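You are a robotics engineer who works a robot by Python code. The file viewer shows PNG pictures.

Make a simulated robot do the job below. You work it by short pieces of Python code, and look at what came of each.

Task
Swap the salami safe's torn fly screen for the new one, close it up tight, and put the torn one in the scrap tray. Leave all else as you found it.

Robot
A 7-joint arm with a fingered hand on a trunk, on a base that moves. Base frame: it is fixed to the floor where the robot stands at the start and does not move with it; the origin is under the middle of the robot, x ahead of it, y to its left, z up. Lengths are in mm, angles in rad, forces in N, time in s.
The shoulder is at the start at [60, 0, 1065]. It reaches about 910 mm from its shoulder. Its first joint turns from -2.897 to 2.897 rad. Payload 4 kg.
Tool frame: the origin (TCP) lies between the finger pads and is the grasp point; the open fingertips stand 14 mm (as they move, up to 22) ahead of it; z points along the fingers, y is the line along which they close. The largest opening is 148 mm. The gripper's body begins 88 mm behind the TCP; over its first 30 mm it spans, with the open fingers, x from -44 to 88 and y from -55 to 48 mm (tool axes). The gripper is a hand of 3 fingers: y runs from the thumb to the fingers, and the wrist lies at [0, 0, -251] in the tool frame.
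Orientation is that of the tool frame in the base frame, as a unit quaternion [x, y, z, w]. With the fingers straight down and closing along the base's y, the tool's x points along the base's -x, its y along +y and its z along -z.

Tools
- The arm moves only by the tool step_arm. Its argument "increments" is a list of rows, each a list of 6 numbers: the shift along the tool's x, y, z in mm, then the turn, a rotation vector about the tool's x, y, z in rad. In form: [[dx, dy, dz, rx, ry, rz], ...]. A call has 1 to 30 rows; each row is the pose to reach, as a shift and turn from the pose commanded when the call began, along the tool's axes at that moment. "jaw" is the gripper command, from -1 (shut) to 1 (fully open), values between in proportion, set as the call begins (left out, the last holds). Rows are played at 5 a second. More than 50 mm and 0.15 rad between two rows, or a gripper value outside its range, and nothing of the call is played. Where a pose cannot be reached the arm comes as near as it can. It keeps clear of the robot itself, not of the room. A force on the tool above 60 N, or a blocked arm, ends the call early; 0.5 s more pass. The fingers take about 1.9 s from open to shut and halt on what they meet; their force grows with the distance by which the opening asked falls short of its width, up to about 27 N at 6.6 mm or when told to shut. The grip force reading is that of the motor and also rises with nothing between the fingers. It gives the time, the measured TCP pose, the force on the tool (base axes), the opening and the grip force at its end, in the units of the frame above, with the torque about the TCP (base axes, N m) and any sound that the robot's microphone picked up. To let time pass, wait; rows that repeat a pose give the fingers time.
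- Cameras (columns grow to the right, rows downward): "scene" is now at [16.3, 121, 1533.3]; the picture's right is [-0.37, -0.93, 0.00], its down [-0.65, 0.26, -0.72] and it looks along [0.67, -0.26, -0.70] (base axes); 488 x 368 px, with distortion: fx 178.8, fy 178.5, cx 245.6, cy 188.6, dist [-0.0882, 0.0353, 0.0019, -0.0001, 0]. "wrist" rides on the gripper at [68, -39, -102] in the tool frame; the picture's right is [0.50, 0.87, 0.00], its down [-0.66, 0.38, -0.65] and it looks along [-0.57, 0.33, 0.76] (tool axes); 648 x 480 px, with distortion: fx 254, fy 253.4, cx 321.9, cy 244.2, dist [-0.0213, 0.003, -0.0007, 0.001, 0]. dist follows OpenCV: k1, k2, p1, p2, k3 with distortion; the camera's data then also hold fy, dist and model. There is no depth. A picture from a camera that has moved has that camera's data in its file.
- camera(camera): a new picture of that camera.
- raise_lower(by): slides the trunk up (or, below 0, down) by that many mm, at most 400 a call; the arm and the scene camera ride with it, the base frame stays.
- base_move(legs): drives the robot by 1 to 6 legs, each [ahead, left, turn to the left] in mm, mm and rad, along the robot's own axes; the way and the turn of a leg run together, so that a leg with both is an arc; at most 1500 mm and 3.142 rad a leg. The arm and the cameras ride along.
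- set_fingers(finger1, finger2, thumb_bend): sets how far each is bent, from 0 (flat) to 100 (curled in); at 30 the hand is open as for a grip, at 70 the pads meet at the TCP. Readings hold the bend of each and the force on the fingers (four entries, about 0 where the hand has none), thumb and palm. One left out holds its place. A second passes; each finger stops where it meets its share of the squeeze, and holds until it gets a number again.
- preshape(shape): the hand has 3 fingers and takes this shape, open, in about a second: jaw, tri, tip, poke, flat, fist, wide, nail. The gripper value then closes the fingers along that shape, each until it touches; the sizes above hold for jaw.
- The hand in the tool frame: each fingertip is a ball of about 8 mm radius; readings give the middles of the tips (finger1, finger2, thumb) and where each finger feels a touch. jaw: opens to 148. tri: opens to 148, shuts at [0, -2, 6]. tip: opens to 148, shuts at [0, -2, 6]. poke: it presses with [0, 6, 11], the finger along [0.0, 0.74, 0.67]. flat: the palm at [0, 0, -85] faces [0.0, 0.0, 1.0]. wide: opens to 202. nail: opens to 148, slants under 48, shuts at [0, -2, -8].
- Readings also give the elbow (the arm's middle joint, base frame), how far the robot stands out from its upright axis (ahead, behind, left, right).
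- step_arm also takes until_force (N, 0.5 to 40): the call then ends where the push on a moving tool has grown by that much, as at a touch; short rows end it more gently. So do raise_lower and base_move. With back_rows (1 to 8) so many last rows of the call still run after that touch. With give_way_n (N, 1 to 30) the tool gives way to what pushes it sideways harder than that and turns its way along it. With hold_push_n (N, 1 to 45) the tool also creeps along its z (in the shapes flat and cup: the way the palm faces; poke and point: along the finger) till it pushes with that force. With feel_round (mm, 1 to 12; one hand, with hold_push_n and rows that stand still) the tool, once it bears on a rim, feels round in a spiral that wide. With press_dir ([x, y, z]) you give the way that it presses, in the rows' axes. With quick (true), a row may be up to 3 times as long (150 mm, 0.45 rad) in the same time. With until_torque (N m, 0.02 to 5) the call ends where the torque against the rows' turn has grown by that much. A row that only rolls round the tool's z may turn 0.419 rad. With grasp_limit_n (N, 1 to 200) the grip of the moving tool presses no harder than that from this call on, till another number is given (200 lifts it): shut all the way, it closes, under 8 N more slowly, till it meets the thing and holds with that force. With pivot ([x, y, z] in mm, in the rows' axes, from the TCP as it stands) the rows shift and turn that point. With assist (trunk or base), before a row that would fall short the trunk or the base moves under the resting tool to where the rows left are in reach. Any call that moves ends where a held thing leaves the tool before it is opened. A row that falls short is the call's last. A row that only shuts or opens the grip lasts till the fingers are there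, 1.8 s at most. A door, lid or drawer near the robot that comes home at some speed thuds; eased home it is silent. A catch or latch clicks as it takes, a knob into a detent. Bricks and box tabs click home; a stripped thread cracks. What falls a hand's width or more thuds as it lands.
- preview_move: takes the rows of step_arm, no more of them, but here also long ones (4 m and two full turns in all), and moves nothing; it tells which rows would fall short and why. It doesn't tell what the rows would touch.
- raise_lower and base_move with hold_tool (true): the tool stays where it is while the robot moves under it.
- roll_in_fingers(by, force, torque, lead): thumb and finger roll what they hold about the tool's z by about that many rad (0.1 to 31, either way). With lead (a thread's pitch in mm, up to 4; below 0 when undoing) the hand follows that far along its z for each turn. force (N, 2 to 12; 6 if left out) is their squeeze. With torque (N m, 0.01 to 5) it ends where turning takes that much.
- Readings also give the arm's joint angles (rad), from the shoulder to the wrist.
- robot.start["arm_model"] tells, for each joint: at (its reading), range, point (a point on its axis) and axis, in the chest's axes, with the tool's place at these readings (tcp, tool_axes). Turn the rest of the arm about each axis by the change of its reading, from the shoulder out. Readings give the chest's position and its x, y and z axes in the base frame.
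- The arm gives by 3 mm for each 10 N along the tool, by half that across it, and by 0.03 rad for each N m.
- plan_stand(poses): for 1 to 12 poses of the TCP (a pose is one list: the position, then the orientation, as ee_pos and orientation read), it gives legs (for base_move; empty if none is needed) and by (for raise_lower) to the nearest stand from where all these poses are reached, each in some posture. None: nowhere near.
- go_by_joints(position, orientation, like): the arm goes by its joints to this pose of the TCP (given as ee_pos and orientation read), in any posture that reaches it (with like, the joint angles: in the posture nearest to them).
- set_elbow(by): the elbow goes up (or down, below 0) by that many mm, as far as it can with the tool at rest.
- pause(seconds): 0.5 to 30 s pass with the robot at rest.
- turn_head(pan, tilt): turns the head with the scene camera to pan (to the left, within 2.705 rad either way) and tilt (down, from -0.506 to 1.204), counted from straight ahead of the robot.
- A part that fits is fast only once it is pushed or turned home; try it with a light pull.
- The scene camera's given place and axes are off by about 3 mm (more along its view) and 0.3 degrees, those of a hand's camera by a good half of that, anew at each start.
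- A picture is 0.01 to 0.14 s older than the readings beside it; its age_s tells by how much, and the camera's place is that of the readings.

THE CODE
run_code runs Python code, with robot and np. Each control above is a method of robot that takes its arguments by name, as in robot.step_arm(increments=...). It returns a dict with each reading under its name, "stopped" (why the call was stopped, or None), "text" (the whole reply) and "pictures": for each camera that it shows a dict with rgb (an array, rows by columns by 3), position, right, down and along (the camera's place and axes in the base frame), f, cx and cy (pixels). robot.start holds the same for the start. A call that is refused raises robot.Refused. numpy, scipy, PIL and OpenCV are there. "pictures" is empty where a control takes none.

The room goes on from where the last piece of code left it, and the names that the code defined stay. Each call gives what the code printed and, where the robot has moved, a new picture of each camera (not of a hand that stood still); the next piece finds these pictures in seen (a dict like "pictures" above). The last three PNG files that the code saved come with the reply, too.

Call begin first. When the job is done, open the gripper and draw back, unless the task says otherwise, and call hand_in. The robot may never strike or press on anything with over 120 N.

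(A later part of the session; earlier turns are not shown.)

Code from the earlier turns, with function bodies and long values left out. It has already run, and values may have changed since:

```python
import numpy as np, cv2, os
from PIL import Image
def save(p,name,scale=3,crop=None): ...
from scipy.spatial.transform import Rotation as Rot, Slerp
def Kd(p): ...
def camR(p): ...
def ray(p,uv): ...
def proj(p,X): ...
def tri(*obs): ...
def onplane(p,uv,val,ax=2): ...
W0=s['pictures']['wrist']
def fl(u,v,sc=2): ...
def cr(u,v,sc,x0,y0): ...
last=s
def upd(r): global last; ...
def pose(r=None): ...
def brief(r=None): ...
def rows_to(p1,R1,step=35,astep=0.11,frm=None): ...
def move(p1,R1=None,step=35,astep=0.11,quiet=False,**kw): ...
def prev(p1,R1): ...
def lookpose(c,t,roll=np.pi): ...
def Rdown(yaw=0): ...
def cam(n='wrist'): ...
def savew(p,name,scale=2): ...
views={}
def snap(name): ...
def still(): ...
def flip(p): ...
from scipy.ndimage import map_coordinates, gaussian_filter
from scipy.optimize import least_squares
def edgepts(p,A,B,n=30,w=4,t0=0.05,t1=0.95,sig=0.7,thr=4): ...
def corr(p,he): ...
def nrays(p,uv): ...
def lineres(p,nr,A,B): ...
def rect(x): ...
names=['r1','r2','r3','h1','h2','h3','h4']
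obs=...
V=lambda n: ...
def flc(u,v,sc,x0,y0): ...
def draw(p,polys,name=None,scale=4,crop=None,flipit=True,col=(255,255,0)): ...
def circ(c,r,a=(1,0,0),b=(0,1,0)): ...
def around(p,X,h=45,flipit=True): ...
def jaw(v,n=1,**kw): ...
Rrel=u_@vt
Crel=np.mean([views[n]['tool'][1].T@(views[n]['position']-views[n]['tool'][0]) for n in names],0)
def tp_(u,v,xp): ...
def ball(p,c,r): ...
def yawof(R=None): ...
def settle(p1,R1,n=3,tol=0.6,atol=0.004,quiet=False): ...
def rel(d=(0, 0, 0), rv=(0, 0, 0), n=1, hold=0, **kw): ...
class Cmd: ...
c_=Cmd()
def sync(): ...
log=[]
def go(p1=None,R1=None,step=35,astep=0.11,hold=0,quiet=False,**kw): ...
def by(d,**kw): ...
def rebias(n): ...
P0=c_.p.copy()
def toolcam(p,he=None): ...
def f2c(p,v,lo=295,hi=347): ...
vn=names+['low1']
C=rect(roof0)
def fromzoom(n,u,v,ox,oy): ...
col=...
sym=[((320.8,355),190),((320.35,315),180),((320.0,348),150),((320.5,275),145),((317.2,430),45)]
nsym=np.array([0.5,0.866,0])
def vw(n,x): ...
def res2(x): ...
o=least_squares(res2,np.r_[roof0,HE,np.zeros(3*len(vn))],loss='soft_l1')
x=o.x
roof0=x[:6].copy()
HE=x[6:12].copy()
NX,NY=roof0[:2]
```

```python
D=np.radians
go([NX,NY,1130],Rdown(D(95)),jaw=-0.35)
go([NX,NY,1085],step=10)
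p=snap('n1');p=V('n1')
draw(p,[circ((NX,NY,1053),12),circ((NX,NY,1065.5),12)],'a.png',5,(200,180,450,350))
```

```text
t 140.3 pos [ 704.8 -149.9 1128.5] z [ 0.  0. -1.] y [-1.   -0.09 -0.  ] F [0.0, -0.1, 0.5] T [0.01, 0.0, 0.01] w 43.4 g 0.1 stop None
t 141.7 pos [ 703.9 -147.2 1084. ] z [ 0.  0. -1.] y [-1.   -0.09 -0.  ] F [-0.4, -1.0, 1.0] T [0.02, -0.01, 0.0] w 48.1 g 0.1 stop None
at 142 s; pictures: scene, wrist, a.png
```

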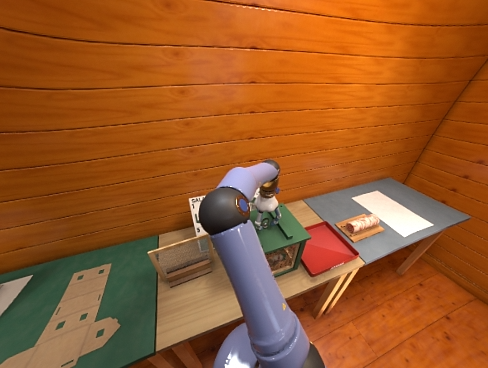

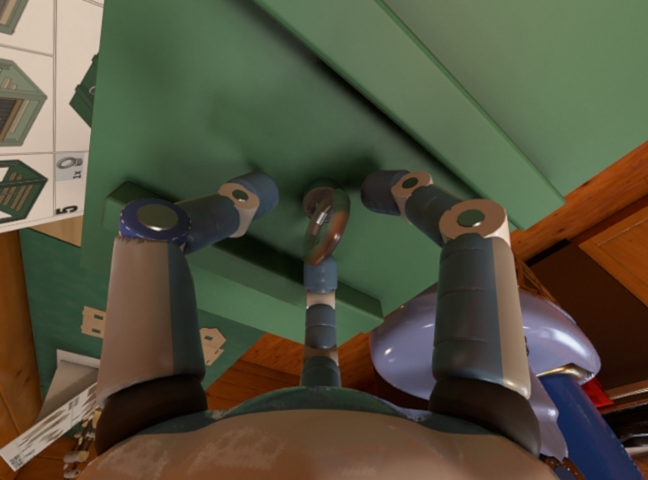

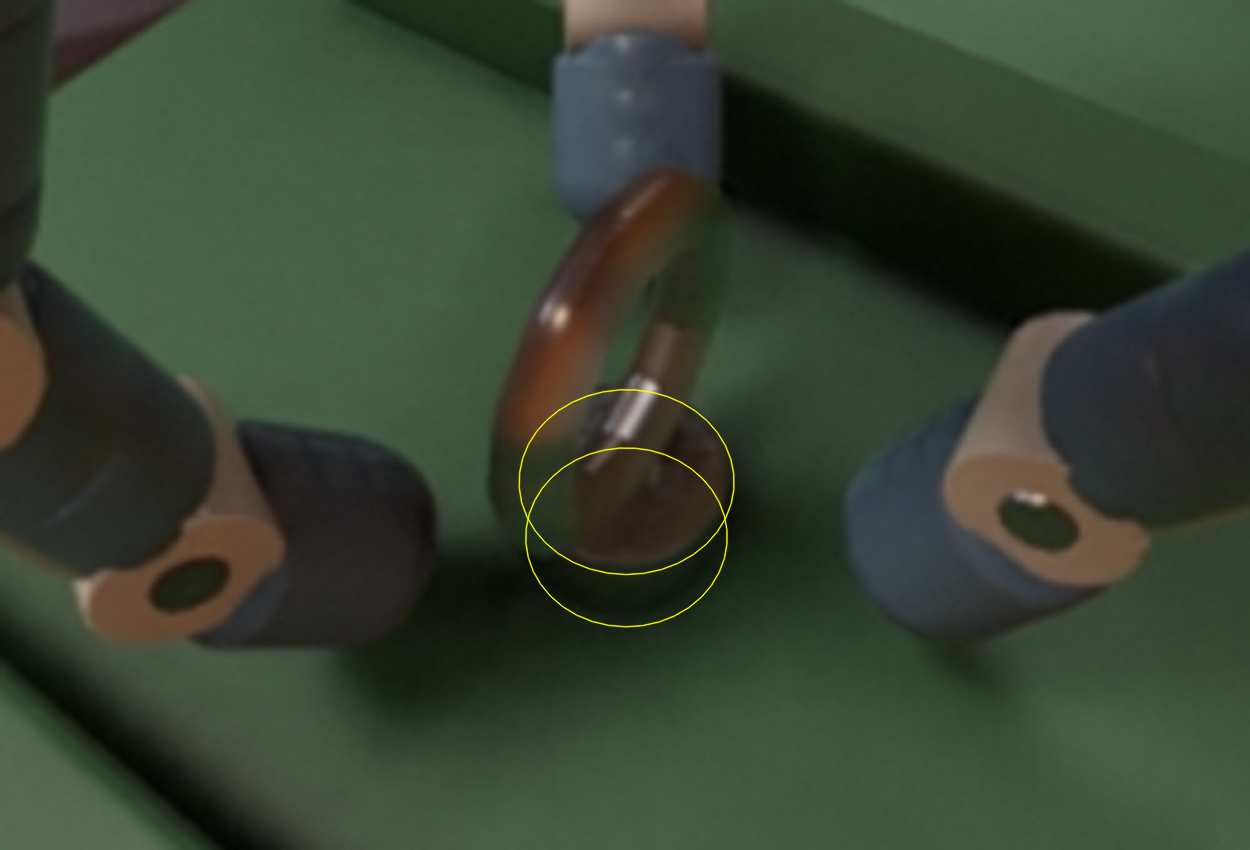

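```python
def show(r=None):
    r=r or last
    print({k:r[k] for k in r if k in('finger forces','fingertips','bend') or 'touch' in k or 'sound' in k})
go([NX,NY,1075],step=10,jaw=-0.5,hold=2)
for k in range(14):
    r=by([0,0,-1],hold=1,quiet=True);print(round(c_.p[2],1),r['ee_pos'],r['wrist_force'],r['finger forces'])
    if r['wrist_force'][2]>3: break
print(r['text'])
```

```text
t 142.7 pos [ 704.4 -147.5 1075. ] z [ 0.  0. -1.] y [-1.   -0.09 -0.  ] F [0.8, -0.6, 0.8] T [0.0, 0.02, -0.01] w 37.5 g 0.1 stop None
1074.0 [704.3, -148.0, 1075.2] [0.1, 0.2, 0.0] [0.1, 0.1, 0.0, 0.1, 0.1, 0.0]
1073.0 [705.0, -147.4, 1072.9] [-0.3, -0.9, 0.4] [0.0, 0.0, 0.1, 0.0, 0.0, 0.1]
1072.0 [704.6, -146.8, 1071.5] [-1.1, -0.4, -0.2] [0.0, 0.0, 0.1, 0.0, 0.1, 0.0]
1071.0 [705.0, -146.7, 1071.3] [0.4, -0.2, -0.2] [0.0, 0.0, 0.0, 0.1, 0.0, 0.1]
1070.0 [703.0, -146.2, 1070.5] [0.6, 0.3, -0.1] [0.1, 0.1, 0.0, 0.1, 0.1, 0.0]
1069.0 [704.2, -148.3, 1069.9] [-0.3, -0.1, 0.7] [0.3, 0.2, 0.0, 0.0, 0.0, 0.0]
1068.0 [703.9, -148.8, 1069.7] [-0.3, 1.4, 3.1] [1.0, 1.8, 0.0, 0.0, 0.0, 0.1]
time: 146.3
ee_pos: [703.9, -148.8, 1069.7]
orientation: [0.737, -0.675, 0.0, -0.003]
wrist_force: [-0.3, 1.4, 3.1]
wrist_torque: [0.03, 0.07, -0.03]
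width: 37.7
grasp_force: 0.1
shape: jaw
bend: [61.0, 60.0, 60.0]
finger forces: [1.0, 1.8, 0.0, 0.0, 0.0, 0.1]
fingertips: [[22.0, 12.9, 5.5], [-22.8, 13.0, 6.6], [0.7, -25.7, 6.7]]
touch: [[20.9, 13.4, 14.9], [-20.6, 14.3, 14.1], -]
joint angles: [-0.445, 0.7, -1.133, 1.641, 0.668, 1.237, 2.224]
elbow: [473.6, 68.3, 1396.9]
joints allow a turn about the tool's z of: [1.047, -5.76]
trunk travel left (down, up): [-585.0, 5.0]
robot x, y, heading: [192.7, -2.5, 0.0]
stands out: [580.0, 318.0, 313.0, 262.0]
chest position: [192.5, 0.7, 1150.3]
chest axes: [[1.0, -0.0015, 0.0001], [0.0015, 1.0, -0.0002], [-0.0001, 0.0002, 1.0]]
head pan, tilt: [-0.351, 0.6]
at 146 s; pictures: scene, wrist
```

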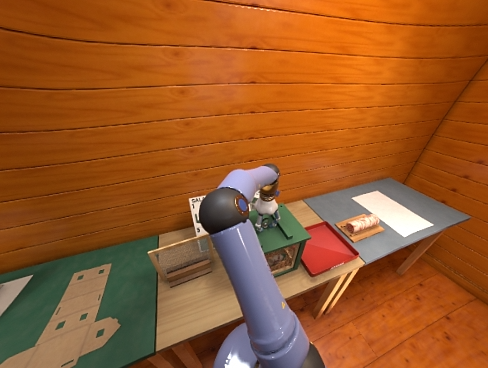

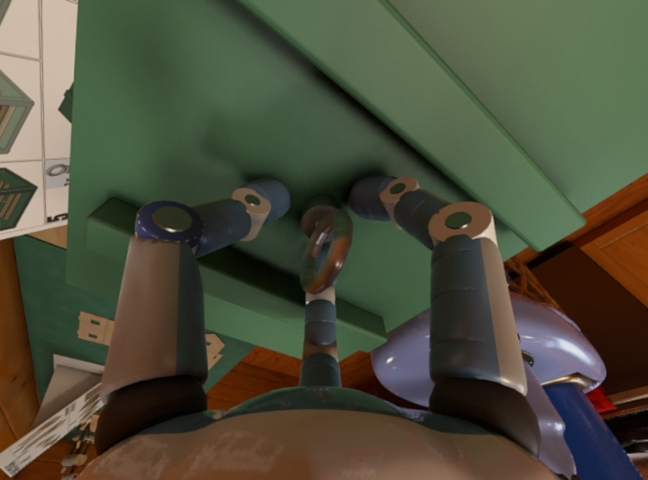

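```python
def res3(x): return np.r_[res2(x),(x[2]-1055.0)/0.3]
o=least_squares(res3,x,loss='soft_l1');x=o.x;print(x[:6],x[6:9],np.degrees(x[9:12]),o.cost)
roof0=x[:6].copy();HE=x[6:12].copy();NX,NY=roof0[:2];T=toolcam(views['r1'])
log.pop();rebias(8)
go([NX,NY,1071.3],Rdown(D(95)),hold=1)
def show(r=None):
    r=r or last
    print('   ',{k:r[k] for k in r if k in('finger forces','fingertips') or 'touch' in k or 'sound' in k})
r=jaw(-1,3,grasp_limit_n=6);brief();show();still();brief();show()
```

```text
[ 703.12 -149.54 1054.94    0.    239.09  318.24] [ 0.76  1.06 -1.31] [0.05 0.03 0.12] 33.75440748145853
bias [1.12 2.23 0.16] [ 0.1  -0.15  0.03]
t 146.8 pos [ 703.1 -149.9 1070.2] z [ 0.  0. -1.] y [-1.   -0.09 -0.  ] F [-1.0, -0.2, 0.0] T [0.02, 0.02, 0.0] w 37.3 g 0.0 stop None
t 148.2 pos [ 703.2 -149.6 1069.9] z [ 0.  0. -1.] y [-1.   -0.09 -0.  ] F [0.2, -0.7, 0.2] T [-0.01, -0.01, 0.0] w 20.1 g 6.0 stop None
    {'finger forces': [4.9, 5.2, 0.0, 0.0, 4.5, 0.1], 'fingertips': [[14.1, 8.0, 4.5], [-16.4, 9.6, 4.9], [-0.7, -16.9, 4.9]], 'touch': [[8.5, 6.1, 5.9], [-10.3, 6.8, 4.7], [-0.8, -10.6, 5.2]]}
t 148.7 pos [ 703.3 -149.6 1069.9] z [ 0.  0. -1.] y [-1.   -0.09 -0.  ] F [-1.1, 0.0, -0.5] T [-0.01, 0.0, 0.0] w 20.1 g 5.9 stop None
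    {'finger forces': [4.9, 5.3, 0.0, 0.0, 4.4, 0.1], 'fingertips': [[14.1, 8.0, 4.5], [-16.4, 9.6, 4.9], [-0.7, -16.9, 4.9]], 'touch': [[9.4, 5.7, 5.7], [-9.7, 7.2, 5.3], [-0.7, -11.5, 4.4]]}
at 149 s; pictures: scene, wrist
```

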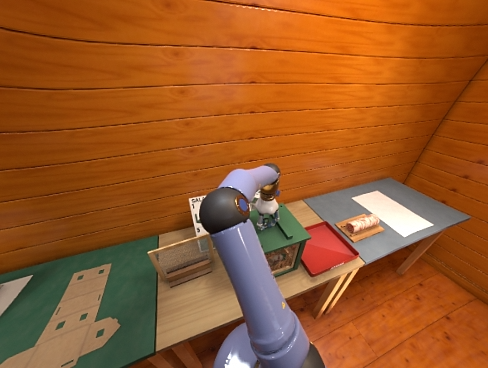

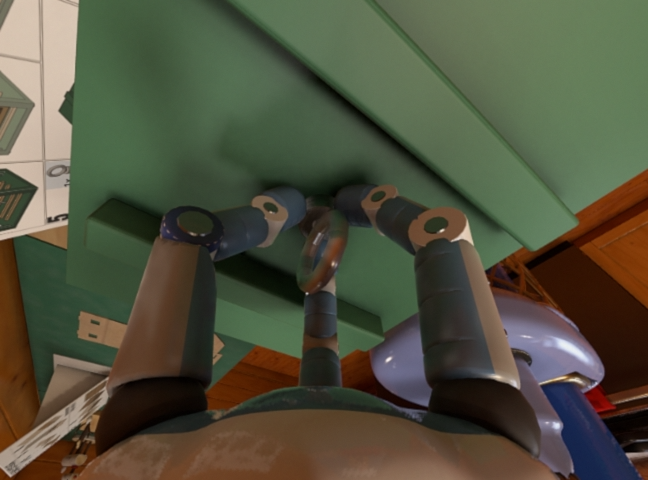

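```python
r=jaw(-1,2,grasp_limit_n=200);brief();show()
psi=D(95)-2*np.pi   # unwrapped yaw of the hand
def turn(da,dz=0,quiet=True,hold=0,astep=0.11,**kw):
    global psi
    y0=yawof(c_.R)
    r=go(c_.p+[0,0,dz],Rot.from_rotvec([0,0,da]).as_matrix()@c_.R,astep=astep,hold=hold,quiet=quiet,**kw)
    d=(yawof(c_.R)-y0-da+np.pi)%(2*np.pi)-np.pi;psi+=da+d
    return r
def line(r=None):
    r=r or last
    print('psi %.1f meas %.1f'%(np.degrees(psi),np.degrees(yawof())),'cz %.1f'%c_.p[2],r['ee_pos'],'F',r['wrist_force'],'T',r['wrist_torque'],'w',r['width'],r['finger forces'][:2]+r['finger forces'][4:5],r['stopped'],{k:r[k] for k in r if 'sound' in k or 'heard' in k})
for k in range(10):
    r=turn(0.03,hold=1);line()
    if abs(r['wrist_torque'][2])>0.7: break
show()
```

```text
t 149.6 pos [ 704.  -151.3 1070.8] z [ 0.  0. -1.] y [-1.   -0.09 -0.  ] F [-0.5, -1.6, 0.4] T [0.01, 0.01, -0.07] w 21.1 g 26.6 stop None
    {'finger forces': [22.7, 24.2, 0.0, 0.1, 21.8, 0.0], 'fingertips': [[12.3, 6.4, 5.4], [-14.1, 9.2, 4.2], [0.0, -14.4, 3.6]], 'touch': [[9.4, 5.5, 5.4], [-12.0, 7.3, 4.4], [-2.8, -11.2, 3.6]]}
psi -263.3 meas 96.5 cz 1071.3 [703.9, -151.2, 1070.9] F [2.6, -0.9, 0.1] T [0.02, 0.0, -0.03] w 21.1 [22.4, 24.2, 22.4] None {}
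psi -261.6 meas 98.0 cz 1071.3 [703.9, -151.5, 1071.1] F [2.4, -0.1, -1.3] T [0.02, -0.01, -0.06] w 21.1 [21.7, 24.7, 22.8] None {}
psi -259.8 meas 100.0 cz 1071.3 [704.0, -151.5, 1071.0] F [2.6, -1.6, -0.8] T [0.02, -0.01, -0.05] w 21.1 [22.1, 24.9, 22.7] None {}
psi -258.1 meas 101.4 cz 1071.3 [704.2, -151.5, 1071.0] F [0.9, -1.3, -0.2] T [-0.02, 0.01, -0.07] w 21.1 [22.8, 25.7, 22.2] None {}
psi -256.4 meas 103.5 cz 1071.3 [704.2, -151.6, 1071.0] F [2.1, 0.4, 0.3] T [-0.01, -0.02, -0.04] w 21.1 [21.9, 26.7, 22.5] None {}
psi -254.7 meas 105.1 cz 1071.3 [704.3, -151.5, 1071.0] F [2.1, -1.5, -0.7] T [0.01, 0.02, -0.02] w 21.1 [22.9, 26.5, 21.8] None {}
psi -253.0 meas 106.8 cz 1071.3 [704.4, -151.3, 1071.1] F [2.4, -0.8, -0.5] T [0.04, 0.05, -0.03] w 21.1 [23.0, 26.6, 21.9] None {}
psi -251.2 meas 108.7 cz 1071.3 [704.4, -151.4, 1071.0] F [2.9, 0.4, 0.3] T [0.04, -0.02, -0.02] w 20.9 [22.3, 27.3, 22.0] None {}
psi -249.5 meas 110.4 cz 1071.3 [704.5, -151.3, 1071.0] F [3.0, 1.0, -0.8] T [0.06, 0.0, -0.06] w 20.7 [22.4, 26.8, 21.7] None {}
psi -247.8 meas 111.8 cz 1071.3 [704.5, -151.2, 1071.1] F [2.2, 0.3, -0.2] T [0.01, 0.03, -0.06] w 20.7 [23.3, 26.7, 21.3] None {}
    {'finger forces': [23.3, 26.7, 0.0, 0.1, 21.3, 0.1], 'fingertips': [[12.9, 7.1, 5.1], [-14.8, 9.5, 4.7], [0.0, -14.4, 3.6]], 'touch': [[8.3, 6.3, 5.5], [-11.2, 6.6, 5.1], [-2.1, -11.0, 4.3]]}
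at 155 s; pictures: scene, wrist
```

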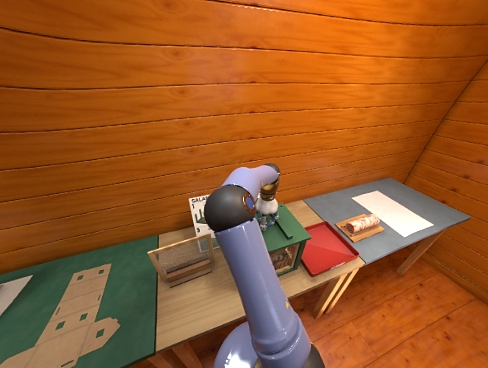

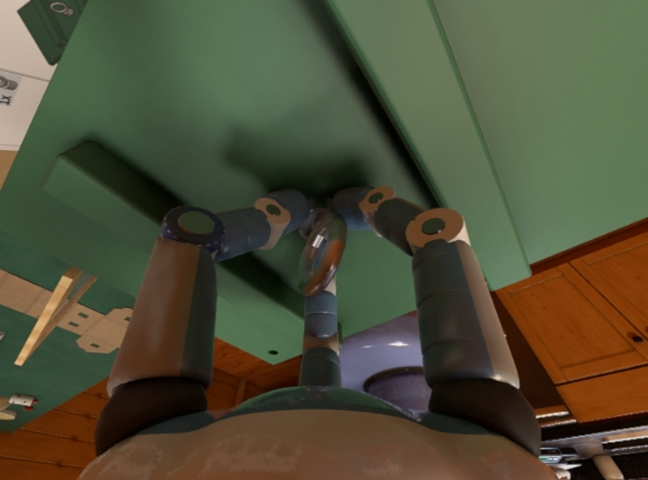

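```python
jaw(-1,1,grasp_limit_n=14)
pitch=1.5
while psi<D(35)-1e-3:
    da=min(D(30),D(35)-psi)
    r=turn(da,pitch*da/2/np.pi,hold=1);line()
    F=np.array(r['wrist_force'])
    if r['stopped'] or np.linalg.norm(F)>9: break
    if np.linalg.norm(F[:2])>2.5: by(np.r_[F[:2]*0.2,0],quiet=True)
show();print(last['joint angles'])
```

```text
psi -217.8 meas 141.8 cz 1071.4 [703.9, -150.1, 1069.8] F [4.0, 2.2, -0.2] T [0.02, -0.01, -0.04] w 20.3 [11.1, 13.4, 10.4] None {}
psi -187.8 meas 172.2 cz 1071.5 [704.4, -149.4, 1070.6] F [2.9, 1.5, -1.0] T [0.03, -0.08, -0.03] w 20.4 [11.8, 13.2, 9.3] None {}
psi -157.8 meas -158.0 cz 1071.7 [704.0, -149.3, 1070.6] F [0.0, 3.0, 0.4] T [0.05, -0.04, -0.05] w 20.5 [11.0, 13.1, 9.9] None {}
psi -127.8 meas -128.0 cz 1071.8 [702.9, -147.1, 1070.2] F [-2.1, 1.2, -1.2] T [-0.02, -0.01, -0.07] w 20.6 [10.6, 14.3, 9.9] None {}
psi -97.8 meas -97.9 cz 1071.9 [702.4, -147.4, 1070.3] F [-3.4, 3.7, -0.1] T [0.04, 0.05, -0.02] w 20.2 [11.8, 13.0, 11.7] None {}
psi -67.8 meas -67.7 cz 1072.0 [701.9, -148.5, 1071.7] F [-4.2, -0.2, -0.8] T [-0.02, 0.05, -0.01] w 20.2 [11.0, 13.6, 11.8] None {}
psi -37.8 meas -37.7 cz 1072.2 [701.0, -149.2, 1072.1] F [-4.2, 0.5, -0.4] T [0.0, 0.01, -0.05] w 20.5 [11.3, 13.4, 11.0] None {}
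psi -7.8 meas -7.8 cz 1072.3 [700.9, -149.7, 1072.3] F [-1.3, -3.1, -1.2] T [-0.02, 0.04, -0.04] w 20.5 [10.7, 13.2, 10.5] None {}
psi 22.2 meas 22.1 cz 1072.4 [702.2, -150.1, 1071.5] F [-2.2, -2.0, -2.1] T [-0.08, -0.02, -0.01] w 20.6 [11.1, 13.2, 11.0] None {}
psi 35.0 meas 35.0 cz 1072.5 [702.2, -151.4, 1071.3] F [0.5, -3.1, -0.8] T [-0.04, 0.02, -0.07] w 20.6 [10.6, 13.6, 10.9] None {}
    {'finger forces': [10.0, 14.1, 0.0, 0.0, 10.6, 0.1], 'fingertips': [[13.4, 7.7, 4.7], [-14.8, 9.5, 4.7], [0.0, -16.0, 5.0]], 'touch': [[8.7, 5.4, 4.7], [-11.0, 6.8, 5.1], [-1.6, -11.4, 4.7]]}
[0.307, 0.419, -0.019, 1.642, 0.007, 1.08, -2.512]
at 178 s; pictures: scene, wrist
```

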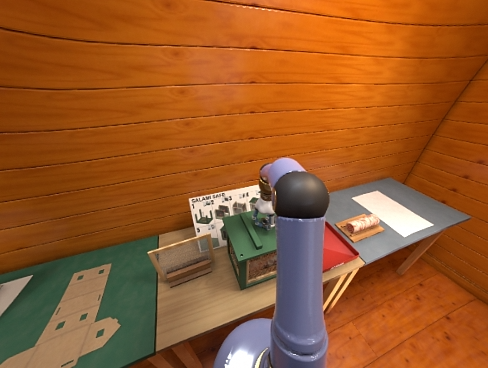

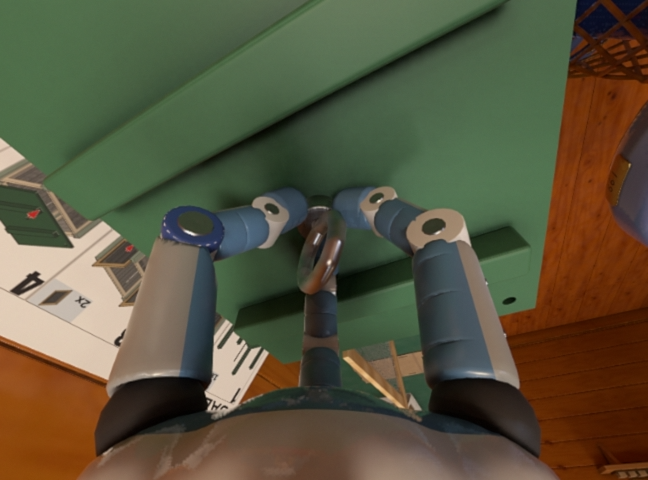

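```python
G=np.array([-1.0,1.0,0])
AX=np.array([702.8,-149.4])
total=D(300)
def pose_ax(ps,z):
    R=Rdown(ps);return np.r_[AX,z]-R@G,R
def spin(ps1,z1,astep=0.14,hold=0,**kw):
    # turn about the grip centre from psi to ps1, moving to height z1
    global psi
    n=max(1,int(np.ceil(abs(ps1-psi)/astep)));z0=c_.p[2];ps0=psi;k=0
    while k<n:
        m=min(n-k,20);rows=[]
        for j in range(k+1,k+m+1):
            p,R=pose_ax(ps0+(ps1-ps0)*j/n,z0+(z1-z0)*j/n)
            rows.append(list(map(float,np.r_[c_.R.T@(p-c_.p),Rot.from_matrix(c_.R.T@R).as_rotvec()])))
        k+=m
        r=upd(robot.step_arm(increments=rows+([rows[-1]]*hold if k==n else []),**kw))
        if r['stopped']:
            sync();psi+=(yawof()-psi+np.pi)%(2*np.pi)-np.pi;return r
        c_.p,c_.R=p,R;psi=ps0+(ps1-ps0)*k/n
    return r
def pulltest(d=2.5):
    f0=still()['wrist_force'][2];by([0,0,d],quiet=True);f1=still()['wrist_force'][2]
    print('pull',f0,f1);return f1-f0
df=pulltest()
if df<-2:
    by([0,0,-2.5],quiet=True);z=c_.p[2]
    jaw(-0.42,2);spin(D(-265),z);line()
    jaw(-1,3);line();show()
    for k in range(5):
        r=spin(psi+D(60),c_.p[2]+pitch/6,hold=1);line();total+=D(60)
        if r['stopped'] or np.linalg.norm(r['wrist_force'])>9: break
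    show();df=pulltest()
```

```text
pull -1.0 -5.9
psi -265.0 meas 94.9 cz 1072.5 [703.6, -150.2, 1072.8] F [0.4, -0.7, 0.3] T [-0.01, 0.04, 0.01] w 41.8 [0.1, 0.1, 0.0] None {}
psi -265.0 meas 95.1 cz 1072.5 [703.8, -150.1, 1072.5] F [1.0, 0.6, 0.2] T [0.01, -0.01, 0.03] w 17.3 [8.5, 8.5, 9.9] None {}
    {'finger forces': [8.5, 8.5, 0.0, 0.1, 9.9, 0.1], 'fingertips': [[14.1, 8.0, 6.0], [-17.2, 9.3, 6.3], [-0.4, -15.8, 6.5]], 'touch': [[9.5, 5.6, 6.1], [-11.8, 8.8, 6.2], [1.2, -10.5, 6.4]]}
psi -205.0 meas 155.0 cz 1072.7 [704.8, -149.7, 1071.2] F [1.0, 2.8, 0.5] T [0.04, -0.02, 0.0] w 17.0 [11.2, 12.1, 14.5] None {}
psi -145.0 meas -145.1 cz 1073.0 [703.5, -149.3, 1072.1] F [0.0, 1.7, 0.6] T [0.02, 0.02, -0.02] w 17.7 [13.7, 11.9, 15.0] None {}
psi -85.0 meas -85.1 cz 1073.2 [700.7, -149.7, 1072.1] F [-0.5, 2.1, -1.1] T [-0.02, -0.02, 0.0] w 17.1 [13.3, 10.7, 13.1] None {}
psi -25.0 meas -25.3 cz 1073.5 [701.0, -150.1, 1072.8] F [2.0, -0.2, -2.2] T [-0.02, -0.05, -0.03] w 17.0 [12.7, 12.0, 12.7] None {}
psi 35.0 meas 35.2 cz 1073.7 [702.8, -151.6, 1072.9] F [0.1, 0.8, -2.4] T [0.02, -0.03, -0.05] w 17.3 [13.8, 11.6, 12.5] None {}
    {'finger forces': [13.8, 11.6, 0.0, 0.0, 12.5, 0.0], 'fingertips': [[14.0, 7.5, 6.0], [-15.9, 10.3, 6.3], [0.3, -14.7, 5.6]], 'touch': [[10.0, 5.0, 6.3], [-11.0, 8.1, 6.2], [1.0, -10.6, 5.9]]}
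pull -4.0 -2.6
at 205 s; pictures: scene, wrist
```

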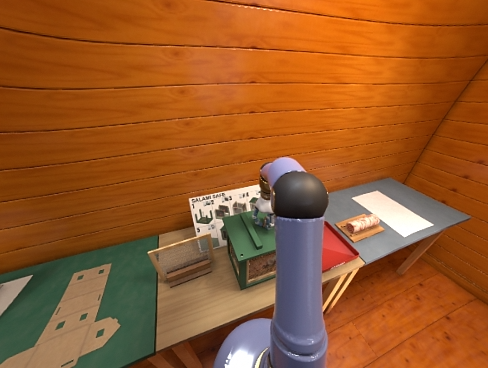

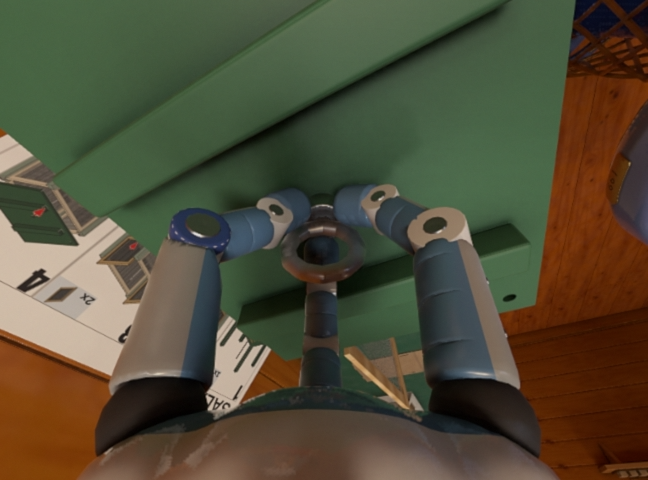

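```python
snap('n2');line();show()
for k in range(2):
    by([0,0,1.5],quiet=True);still();line();show()
snap('n3')
Image.fromarray(np.hstack([draw(V(n),[],None,5,(260,170,390,310)) for n in('n2','n3')])).save('a.png')
```

```text
psi 35.0 meas 34.9 cz 1076.2 [704.6, -151.6, 1074.6] F [-0.2, 3.1, -2.6] T [-0.02, 0.02, -0.05] w 17.4 [13.2, 10.6, 10.3] None {}
    {'finger forces': [13.2, 10.6, 0.0, 0.1, 10.3, 0.1], 'fingertips': [[14.0, 7.5, 6.0], [-15.9, 10.3, 6.3], [-0.6, -13.7, 6.2]], 'touch': [[11.1, 5.1, 6.9], [-11.0, 8.0, 6.9], [1.1, -8.9, 6.3]]}
psi 35.0 meas 35.0 cz 1077.7 [702.0, -151.5, 1079.1] F [-0.5, -1.3, 0.8] T [-0.05, 0.01, 0.01] w 15.3 [6.4, 6.9, 7.8] None {}
    {'finger forces': [6.4, 6.9, 0.0, 0.0, 7.8, 0.0], 'fingertips': [[12.0, 3.8, 4.9], [-13.2, 9.1, 5.4], [-0.3, -9.6, 4.2]], 'touch': [[7.5, 6.6, 11.8], [-11.1, 8.0, 13.2], [-1.7, -8.6, 9.0]]}
psi 35.0 meas 35.0 cz 1079.2 [702.0, -151.2, 1080.5] F [0.7, -0.7, -4.0] T [-0.02, 0.03, 0.01] w 15.1 [8.5, 9.7, 8.5] None {}
    {'finger forces': [8.5, 9.7, 0.0, 0.0, 8.5, 0.0], 'fingertips': [[10.9, 4.0, 4.1], [-13.8, 8.1, 4.8], [-0.3, -9.6, 4.2]], 'touch': [[7.9, 7.1, 10.9], [-10.8, 9.1, 14.2], [-3.2, -9.5, 11.2]]}
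at 207 s; pictures: scene, wrist, a.png
```

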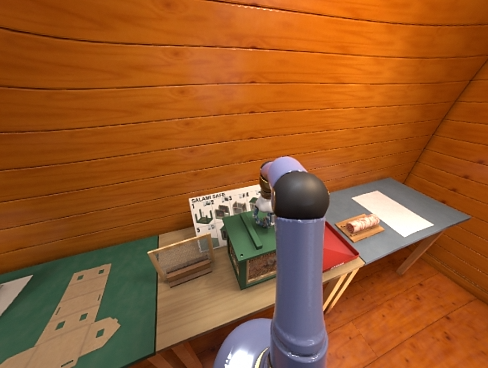

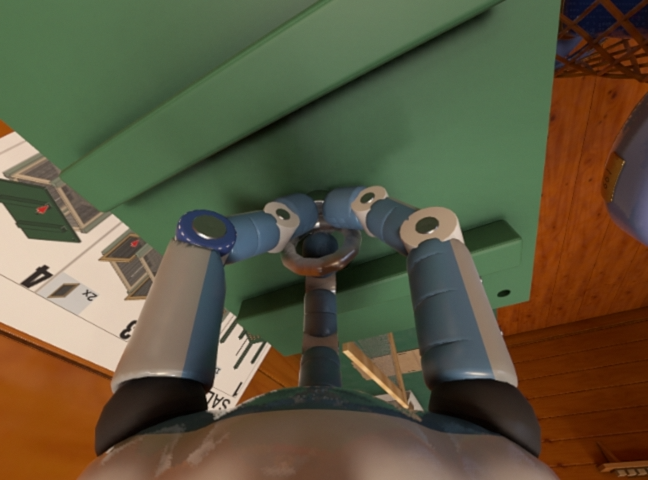

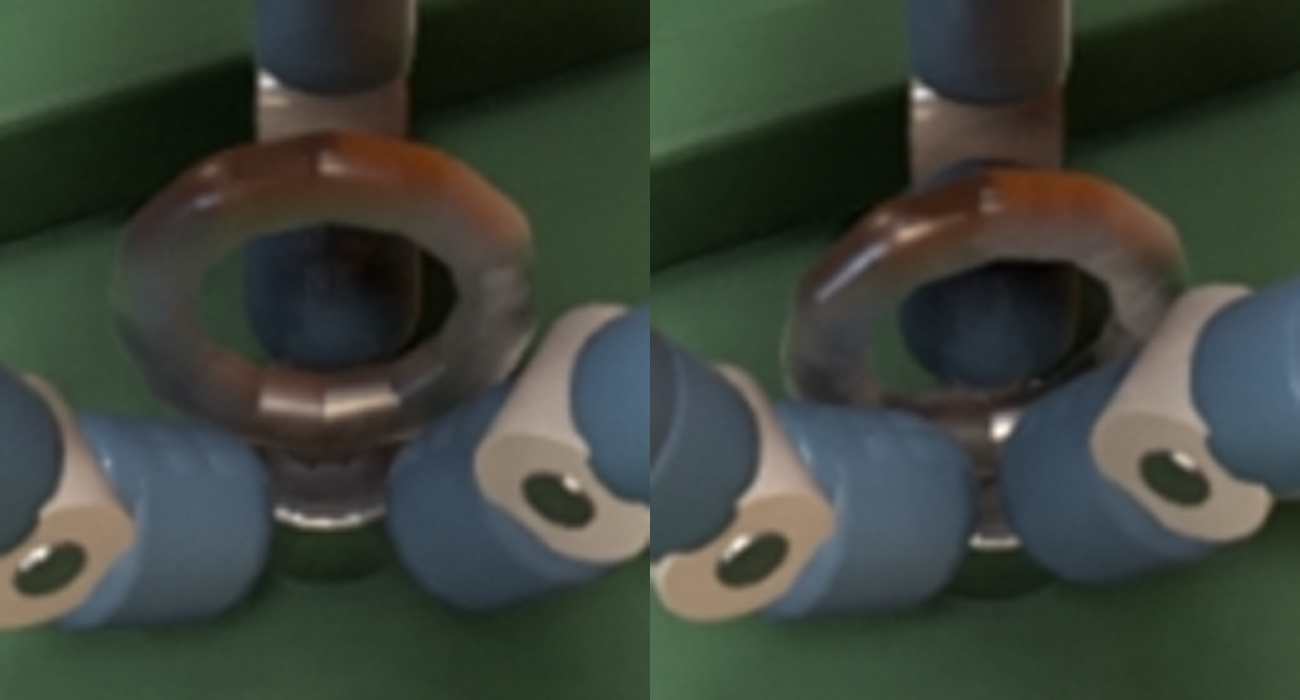

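```python
jaw(-0.42,2);spin(psi,1075,hold=1);line();snap('n4')
spin(D(-25),1075,hold=1);line();snap('n5')
def nutmod(c,zb,ang):
    a=(np.cos(ang),np.sin(ang),0)
    return [circ((c[0],c[1],zb),12),circ((c[0],c[1],zb+12),12),circ((c[0],c[1],zb+33),17,a,(0,0,1))]
Image.fromarray(np.hstack([draw(V(n),nutmod(AX,1057,D(-25)),None,5,(260,170,390,310)) for n in('n4','n5')])).save('a.png')
```

```text
psi 35.0 meas 35.0 cz 1075.0 [702.9, -151.8, 1074.8] F [-0.3, 1.2, 0.3] T [0.01, 0.01, -0.02] w 43.2 [0.1, 0.1, 0.0] None {}
psi -25.0 meas -25.4 cz 1075.0 [699.4, -150.9, 1073.2] F [-0.3, -0.7, 1.2] T [0.0, -0.01, -0.02] w 43.2 [0.1, 0.1, 0.0] None {}
at 211 s; pictures: scene, wrist, a.png
```

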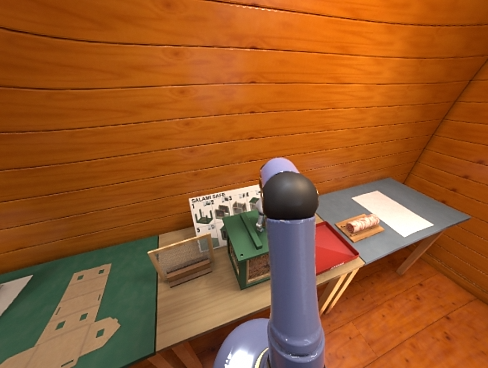

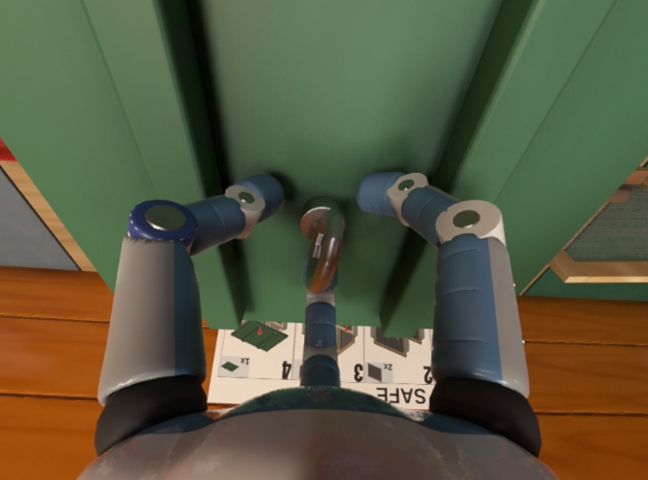

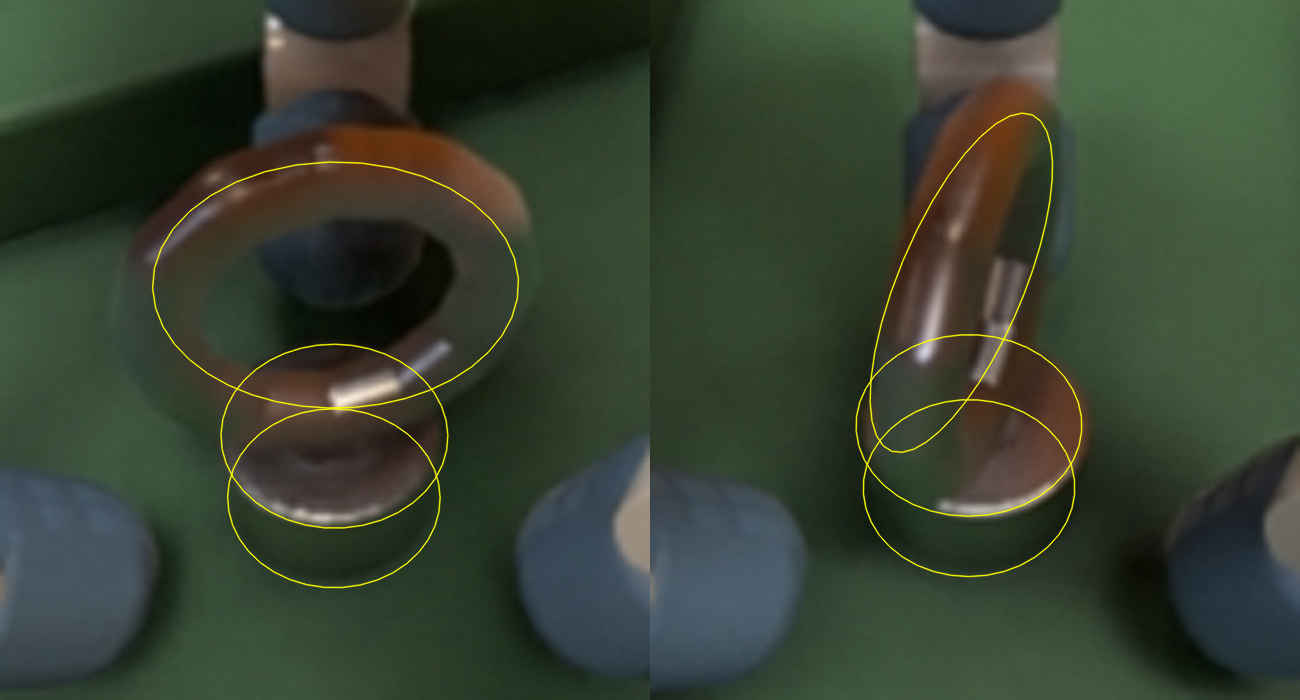

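```python
pitch=1.25;total=D(612)
def stroke(zg,ps0=D(-253),ang=D(300)):
    global total
    jaw(-0.42,2);spin(ps0,max(c_.p[2],1074));spin(ps0,zg,hold=1);line()
    jaw(-1,3,grasp_limit_n=16);line();show()
    for k in range(5):
        r=spin(psi+ang/5,c_.p[2]+pitch*ang/5/2/np.pi,hold=1);line();total+=ang/5
        if r['stopped'] or np.linalg.norm(r['wrist_force'])>9: break
    show();print('total',np.degrees(total))
    df=pulltest(2.0);line();show();return df
df=stroke(1070.5)
```

```text
psi -253.0 meas 106.8 cz 1070.5 [703.5, -151.8, 1070.2] F [-0.2, 0.6, -0.5] T [-0.02, 0.0, -0.01] w 43.2 [0.0, 0.0, 0.0] None {}
psi -253.0 meas 106.8 cz 1070.5 [703.5, -151.9, 1069.9] F [-0.1, -0.1, -0.1] T [0.0, -0.02, 0.02] w 17.6 [8.9, 10.5, 10.2] None {}
    {'finger forces': [8.9, 10.5, 0.1, 0.1, 10.2, 0.0], 'fingertips': [[12.6, 7.4, 7.1], [-16.1, 9.9, 6.0], [-0.3, -15.2, 4.9]], 'touch': [[7.9, 5.8, 6.0], [-12.4, 7.2, 5.9], [-0.9, -10.4, 4.8]]}
psi -193.0 meas 167.1 cz 1070.7 [705.2, -150.1, 1069.4] F [6.0, 0.2, 0.5] T [0.01, -0.01, -0.02] w 17.6 [13.5, 14.4, 15.4] None {}
psi -133.0 meas -133.0 cz 1070.9 [704.2, -147.0, 1070.5] F [2.2, 2.4, 0.3] T [0.0, 0.01, -0.02] w 17.7 [13.8, 16.6, 14.3] None {}
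psi -73.0 meas -73.2 cz 1071.1 [700.4, -146.7, 1070.9] F [-1.3, 6.1, 0.5] T [0.0, -0.03, -0.02] w 18.2 [14.7, 15.7, 14.1] None {}
psi -13.0 meas -12.7 cz 1071.3 [699.4, -150.3, 1070.0] F [-3.9, 3.1, -0.4] T [0.02, 0.06, -0.02] w 18.3 [14.3, 16.8, 12.7] None {}
psi 47.0 meas 46.9 cz 1071.5 [701.9, -151.9, 1070.2] F [-1.1, -1.7, -2.7] T [0.0, 0.01, -0.04] w 18.1 [13.1, 16.3, 13.2] None {}
    {'finger forces': [13.1, 16.3, 0.0, 0.0, 13.2, 0.1], 'fingertips': [[11.5, 8.4, 4.9], [-15.4, 9.3, 5.7], [-0.3, -14.6, 5.1]], 'touch': [[7.2, 6.5, 5.7], [-12.3, 7.3, 5.7], [-1.2, -10.2, 4.3]]}
total 912.0000000000001
pull -2.1 -5.7
psi 47.0 meas 46.8 cz 1073.5 [702.0, -151.7, 1070.6] F [-1.0, -2.4, -5.7] T [0.0, 0.02, -0.03] w 18.2 [12.8, 15.5, 12.7] None {}
    {'finger forces': [12.8, 15.5, 0.0, 0.0, 12.7, 0.0], 'fingertips': [[12.6, 8.0, 4.9], [-16.1, 9.3, 4.2], [-0.3, -14.6, 5.1]], 'touch': [[7.9, 5.8, 5.3], [-12.6, 5.9, 4.7], [-0.8, -9.4, 5.0]]}
at 233 s; pictures: scene, wrist
```

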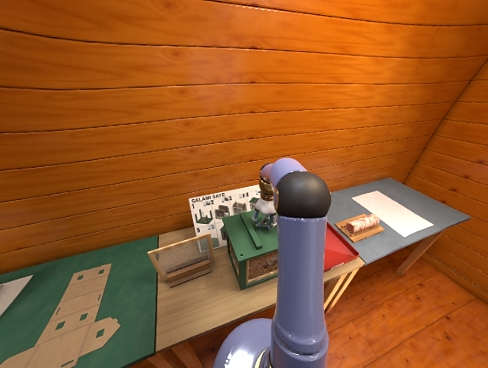

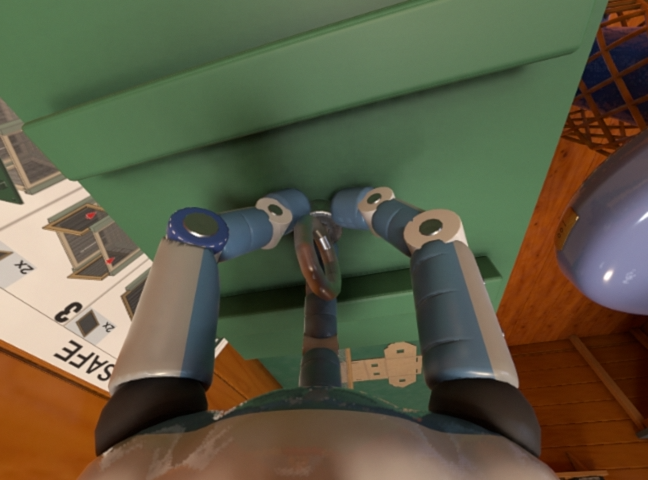

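```python
G0=np.array([-1.0,1.0,0]);AX=np.array([702.6,-149.4])
def ease(r,gain=0.15,th=2.0):
    global G
    F=np.array(r['wrist_force']);F[2]=0
    if np.linalg.norm(F)>th: G=G-c_.R.T@F*gain;G[2]=0
def stroke(zg,ps0=D(-253),ang=D(300)):
    global total,G
    jaw(-0.42,2);G=G0.copy();spin(ps0,max(c_.p[2],zg+2));
    G=G0+[1.2,0,0];spin(ps0,zg,hold=1);line()
    jaw(-1,3,grasp_limit_n=16);line();show()
    for k in range(10):
        r=spin(psi+ang/10,c_.p[2]+pitch*ang/10/2/np.pi,hold=1);total+=ang/10
        if k%2: line()
        if r['stopped'] or np.linalg.norm(r['wrist_force'])>9: line();break
        ease(r)
    show();print('total',np.degrees(total),G)
    df=pulltest(2.0);line();show();return df
by([0,0,-2],quiet=True)
for k in range(2):
    df=stroke(1071+1.0*k)
    if df>-2: break
    by([0,0,-2],quiet=True)
```

```text
psi -253.0 meas 106.7 cz 1071.0 [705.0, -149.4, 1071.6] F [-0.3, 0.1, 0.0] T [0.01, -0.01, -0.01] w 43.1 [0.1, 0.0, 0.0] None {}
psi -253.0 meas 106.9 cz 1071.0 [705.0, -149.0, 1071.2] F [0.4, 2.5, 0.0] T [0.02, -0.01, 0.02] w 18.4 [9.6, 10.5, 10.4] None {}
    {'finger forces': [9.6, 10.5, 0.0, 0.0, 10.4, 0.0], 'fingertips': [[15.2, 9.2, 4.8], [-14.9, 8.1, 5.9], [0.0, -14.7, 5.2]], 'touch': [[9.2, 5.3, 4.8], [-10.4, 7.4, 6.3], [1.0, -9.8, 6.6]]}
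psi -193.0 meas 167.1 cz 1071.2 [702.0, -148.8, 1071.4] F [1.3, 4.8, -0.1] T [0.05, -0.03, -0.03] w 17.2 [15.4, 13.9, 15.7] None {}
psi -133.0 meas -133.0 cz 1071.4 [699.5, -149.4, 1071.5] F [-0.3, 2.3, -2.2] T [-0.01, 0.05, -0.03] w 16.8 [15.3, 13.2, 12.3] None {}
psi -73.0 meas -73.3 cz 1071.6 [698.8, -151.9, 1071.5] F [0.9, -0.4, -0.7] T [-0.03, 0.02, -0.01] w 16.3 [13.6, 12.2, 9.2] None {}
psi -13.0 meas -13.1 cz 1071.8 [703.2, -153.4, 1072.3] F [2.1, -0.3, -2.0] T [-0.02, -0.04, -0.09] w 16.8 [15.2, 15.6, 10.5] None {}
psi 47.0 meas 47.0 cz 1072.0 [706.3, -150.8, 1072.3] F [1.9, 2.5, -2.1] T [-0.03, 0.01, -0.02] w 17.1 [16.0, 16.3, 9.8] None {}
    {'finger forces': [16.0, 16.3, 0.0, 0.0, 9.8, 0.1], 'fingertips': [[15.3, 10.7, 6.6], [-13.3, 9.9, 4.5], [0.6, -12.8, 4.4]], 'touch': [[11.9, 8.1, 6.0], [-9.3, 9.5, 4.7], [1.3, -7.4, 5.3]]}
total 1212.0 [1.7  2.91 0.  ]
pull -1.8 -5.8
psi 47.0 meas 47.0 cz 1074.0 [706.0, -150.6, 1072.8] F [2.4, 1.6, -5.8] T [0.02, 0.0, -0.07] w 16.9 [15.2, 15.6, 10.4] None {}
    {'finger forces': [15.2, 15.6, 0.0, 0.0, 10.4, 0.0], 'fingertips': [[15.3, 10.7, 6.6], [-13.3, 9.9, 4.5], [0.6, -12.8, 4.4]], 'touch': [[10.6, 8.7, 6.1], [-8.8, 9.2, 5.4], [1.4, -8.4, 4.9]]}
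psi -253.0 meas 107.1 cz 1072.0 [702.4, -151.0, 1072.9] F [0.4, 0.4, 0.4] T [0.0, 0.0, -0.01] w 43.0 [0.0, 0.0, 0.0] None {}
psi -253.0 meas 107.1 cz 1072.0 [703.1, -150.7, 1071.3] F [0.6, 0.0, 0.0] T [-0.03, -0.06, -0.02] w 19.2 [13.1, 13.6, 16.1] None {}
    {'finger forces': [13.1, 13.6, 0.0, 0.0, 16.1, 0.0], 'fingertips': [[12.1, 8.9, 4.4], [-15.5, 9.1, 4.5], [-0.3, -16.8, 4.9]], 'touch': [[10.5, 5.1, 5.0], [-10.4, 6.5, 4.8], [0.9, -10.7, 5.1]]}
psi -193.0 meas 167.0 cz 1072.2 [703.2, -150.4, 1071.6] F [3.5, -2.2, -0.8] T [0.0, -0.04, -0.04] w 19.2 [14.8, 13.3, 17.2] None {}
psi -133.0 meas -133.0 cz 1072.4 [703.1, -149.8, 1073.0] F [3.5, 0.9, 0.4] T [-0.01, 0.01, -0.08] w 19.3 [14.3, 13.5, 17.4] None {}
psi -73.0 meas -73.1 cz 1072.6 [703.9, -147.5, 1071.9] F [2.2, -0.5, -0.3] T [-0.05, -0.01, -0.02] w 19.4 [12.3, 15.3, 17.2] None {}
psi -13.0 meas -13.2 cz 1072.8 [701.1, -148.8, 1071.7] F [-3.1, 0.5, -0.9] T [0.01, -0.04, 0.0] w 18.9 [11.8, 17.1, 14.1] None {}
psi 47.0 meas 46.9 cz 1073.0 [701.3, -153.1, 1073.3] F [3.0, -3.7, -1.3] T [0.07, 0.0, -0.06] w 18.3 [11.5, 18.4, 13.7] None {}
    {'finger forces': [11.5, 18.4, 0.0, 0.1, 13.7, 0.0], 'fingertips': [[12.8, 6.0, 4.9], [-17.8, 7.5, 5.7], [-0.5, -14.8, 5.5]], 'touch': [[6.9, 4.3, 5.1], [-14.7, 4.8, 6.2], [-2.5, -10.8, 3.0]]}
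total 1511.9999999999995 [-2.54  0.07  0.  ]
pull -2.3 -4.6
psi 47.0 meas 47.0 cz 1075.0 [701.6, -152.9, 1073.5] F [4.6, -2.7, -4.6] T [0.04, 0.04, -0.05] w 18.6 [11.0, 18.5, 11.6] None {}
    {'finger forces': [11.0, 18.5, 0.0, 0.0, 11.6, 0.0], 'fingertips': [[12.8, 6.0, 4.9], [-17.9, 7.4, 5.9], [-0.5, -14.8, 5.5]], 'touch': [[7.5, 4.2, 4.2], [-14.4, 5.2, 6.1], [-1.7, -10.4, 3.2]]}
at 290 s; pictures: scene, wrist
```

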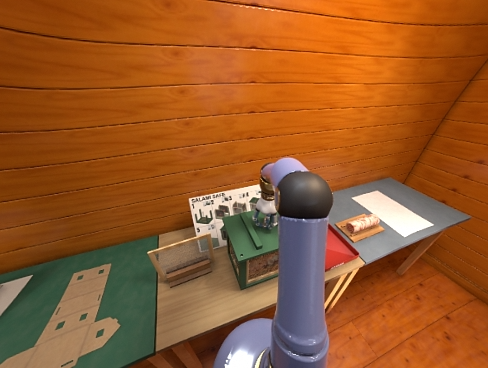

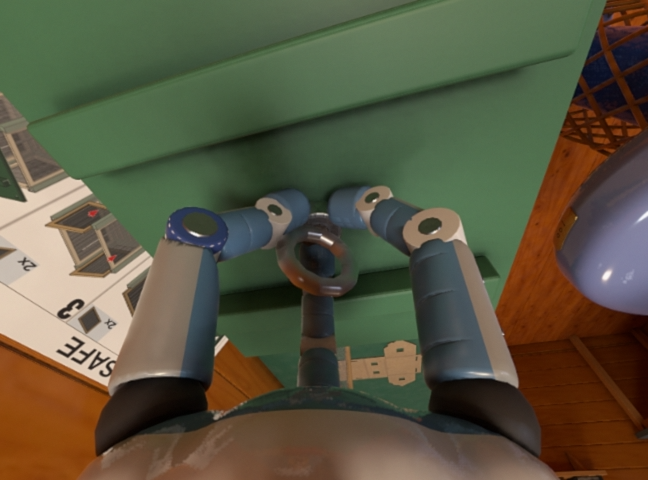

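```python
jaw(-0.42,2);G=G0.copy();spin(psi,1077,hold=1);line();snap('n4')
spin(D(-13),1077,hold=1);line();snap('n5')
spin(D(-73),1077,hold=1);line();snap('n6')
Image.fromarray(np.hstack([draw(V(n),nutmod(AX,1060,D(-13)),None,4,(260,160,390,310)) for n in('n4','n5','n6')])).save('a.png')
```

```text
psi 47.0 meas 46.9 cz 1077.0 [701.1, -152.4, 1077.9] F [-0.4, 0.5, -0.1] T [-0.03, -0.01, -0.01] w 43.5 [0.1, 0.0, 0.1] None {}
psi -13.0 meas -13.1 cz 1077.0 [701.5, -150.8, 1077.8] F [-0.1, 0.3, 0.6] T [0.0, 0.01, 0.01] w 43.5 [0.0, 0.0, 0.0] None {}
psi -73.0 meas -73.1 cz 1077.0 [701.2, -150.6, 1078.1] F [0.1, 0.8, -1.7] T [-0.04, 0.0, -0.02] w 43.5 [0.0, 0.0, 0.1] None {}
at 298 s; pictures: scene, wrist, a.png
```

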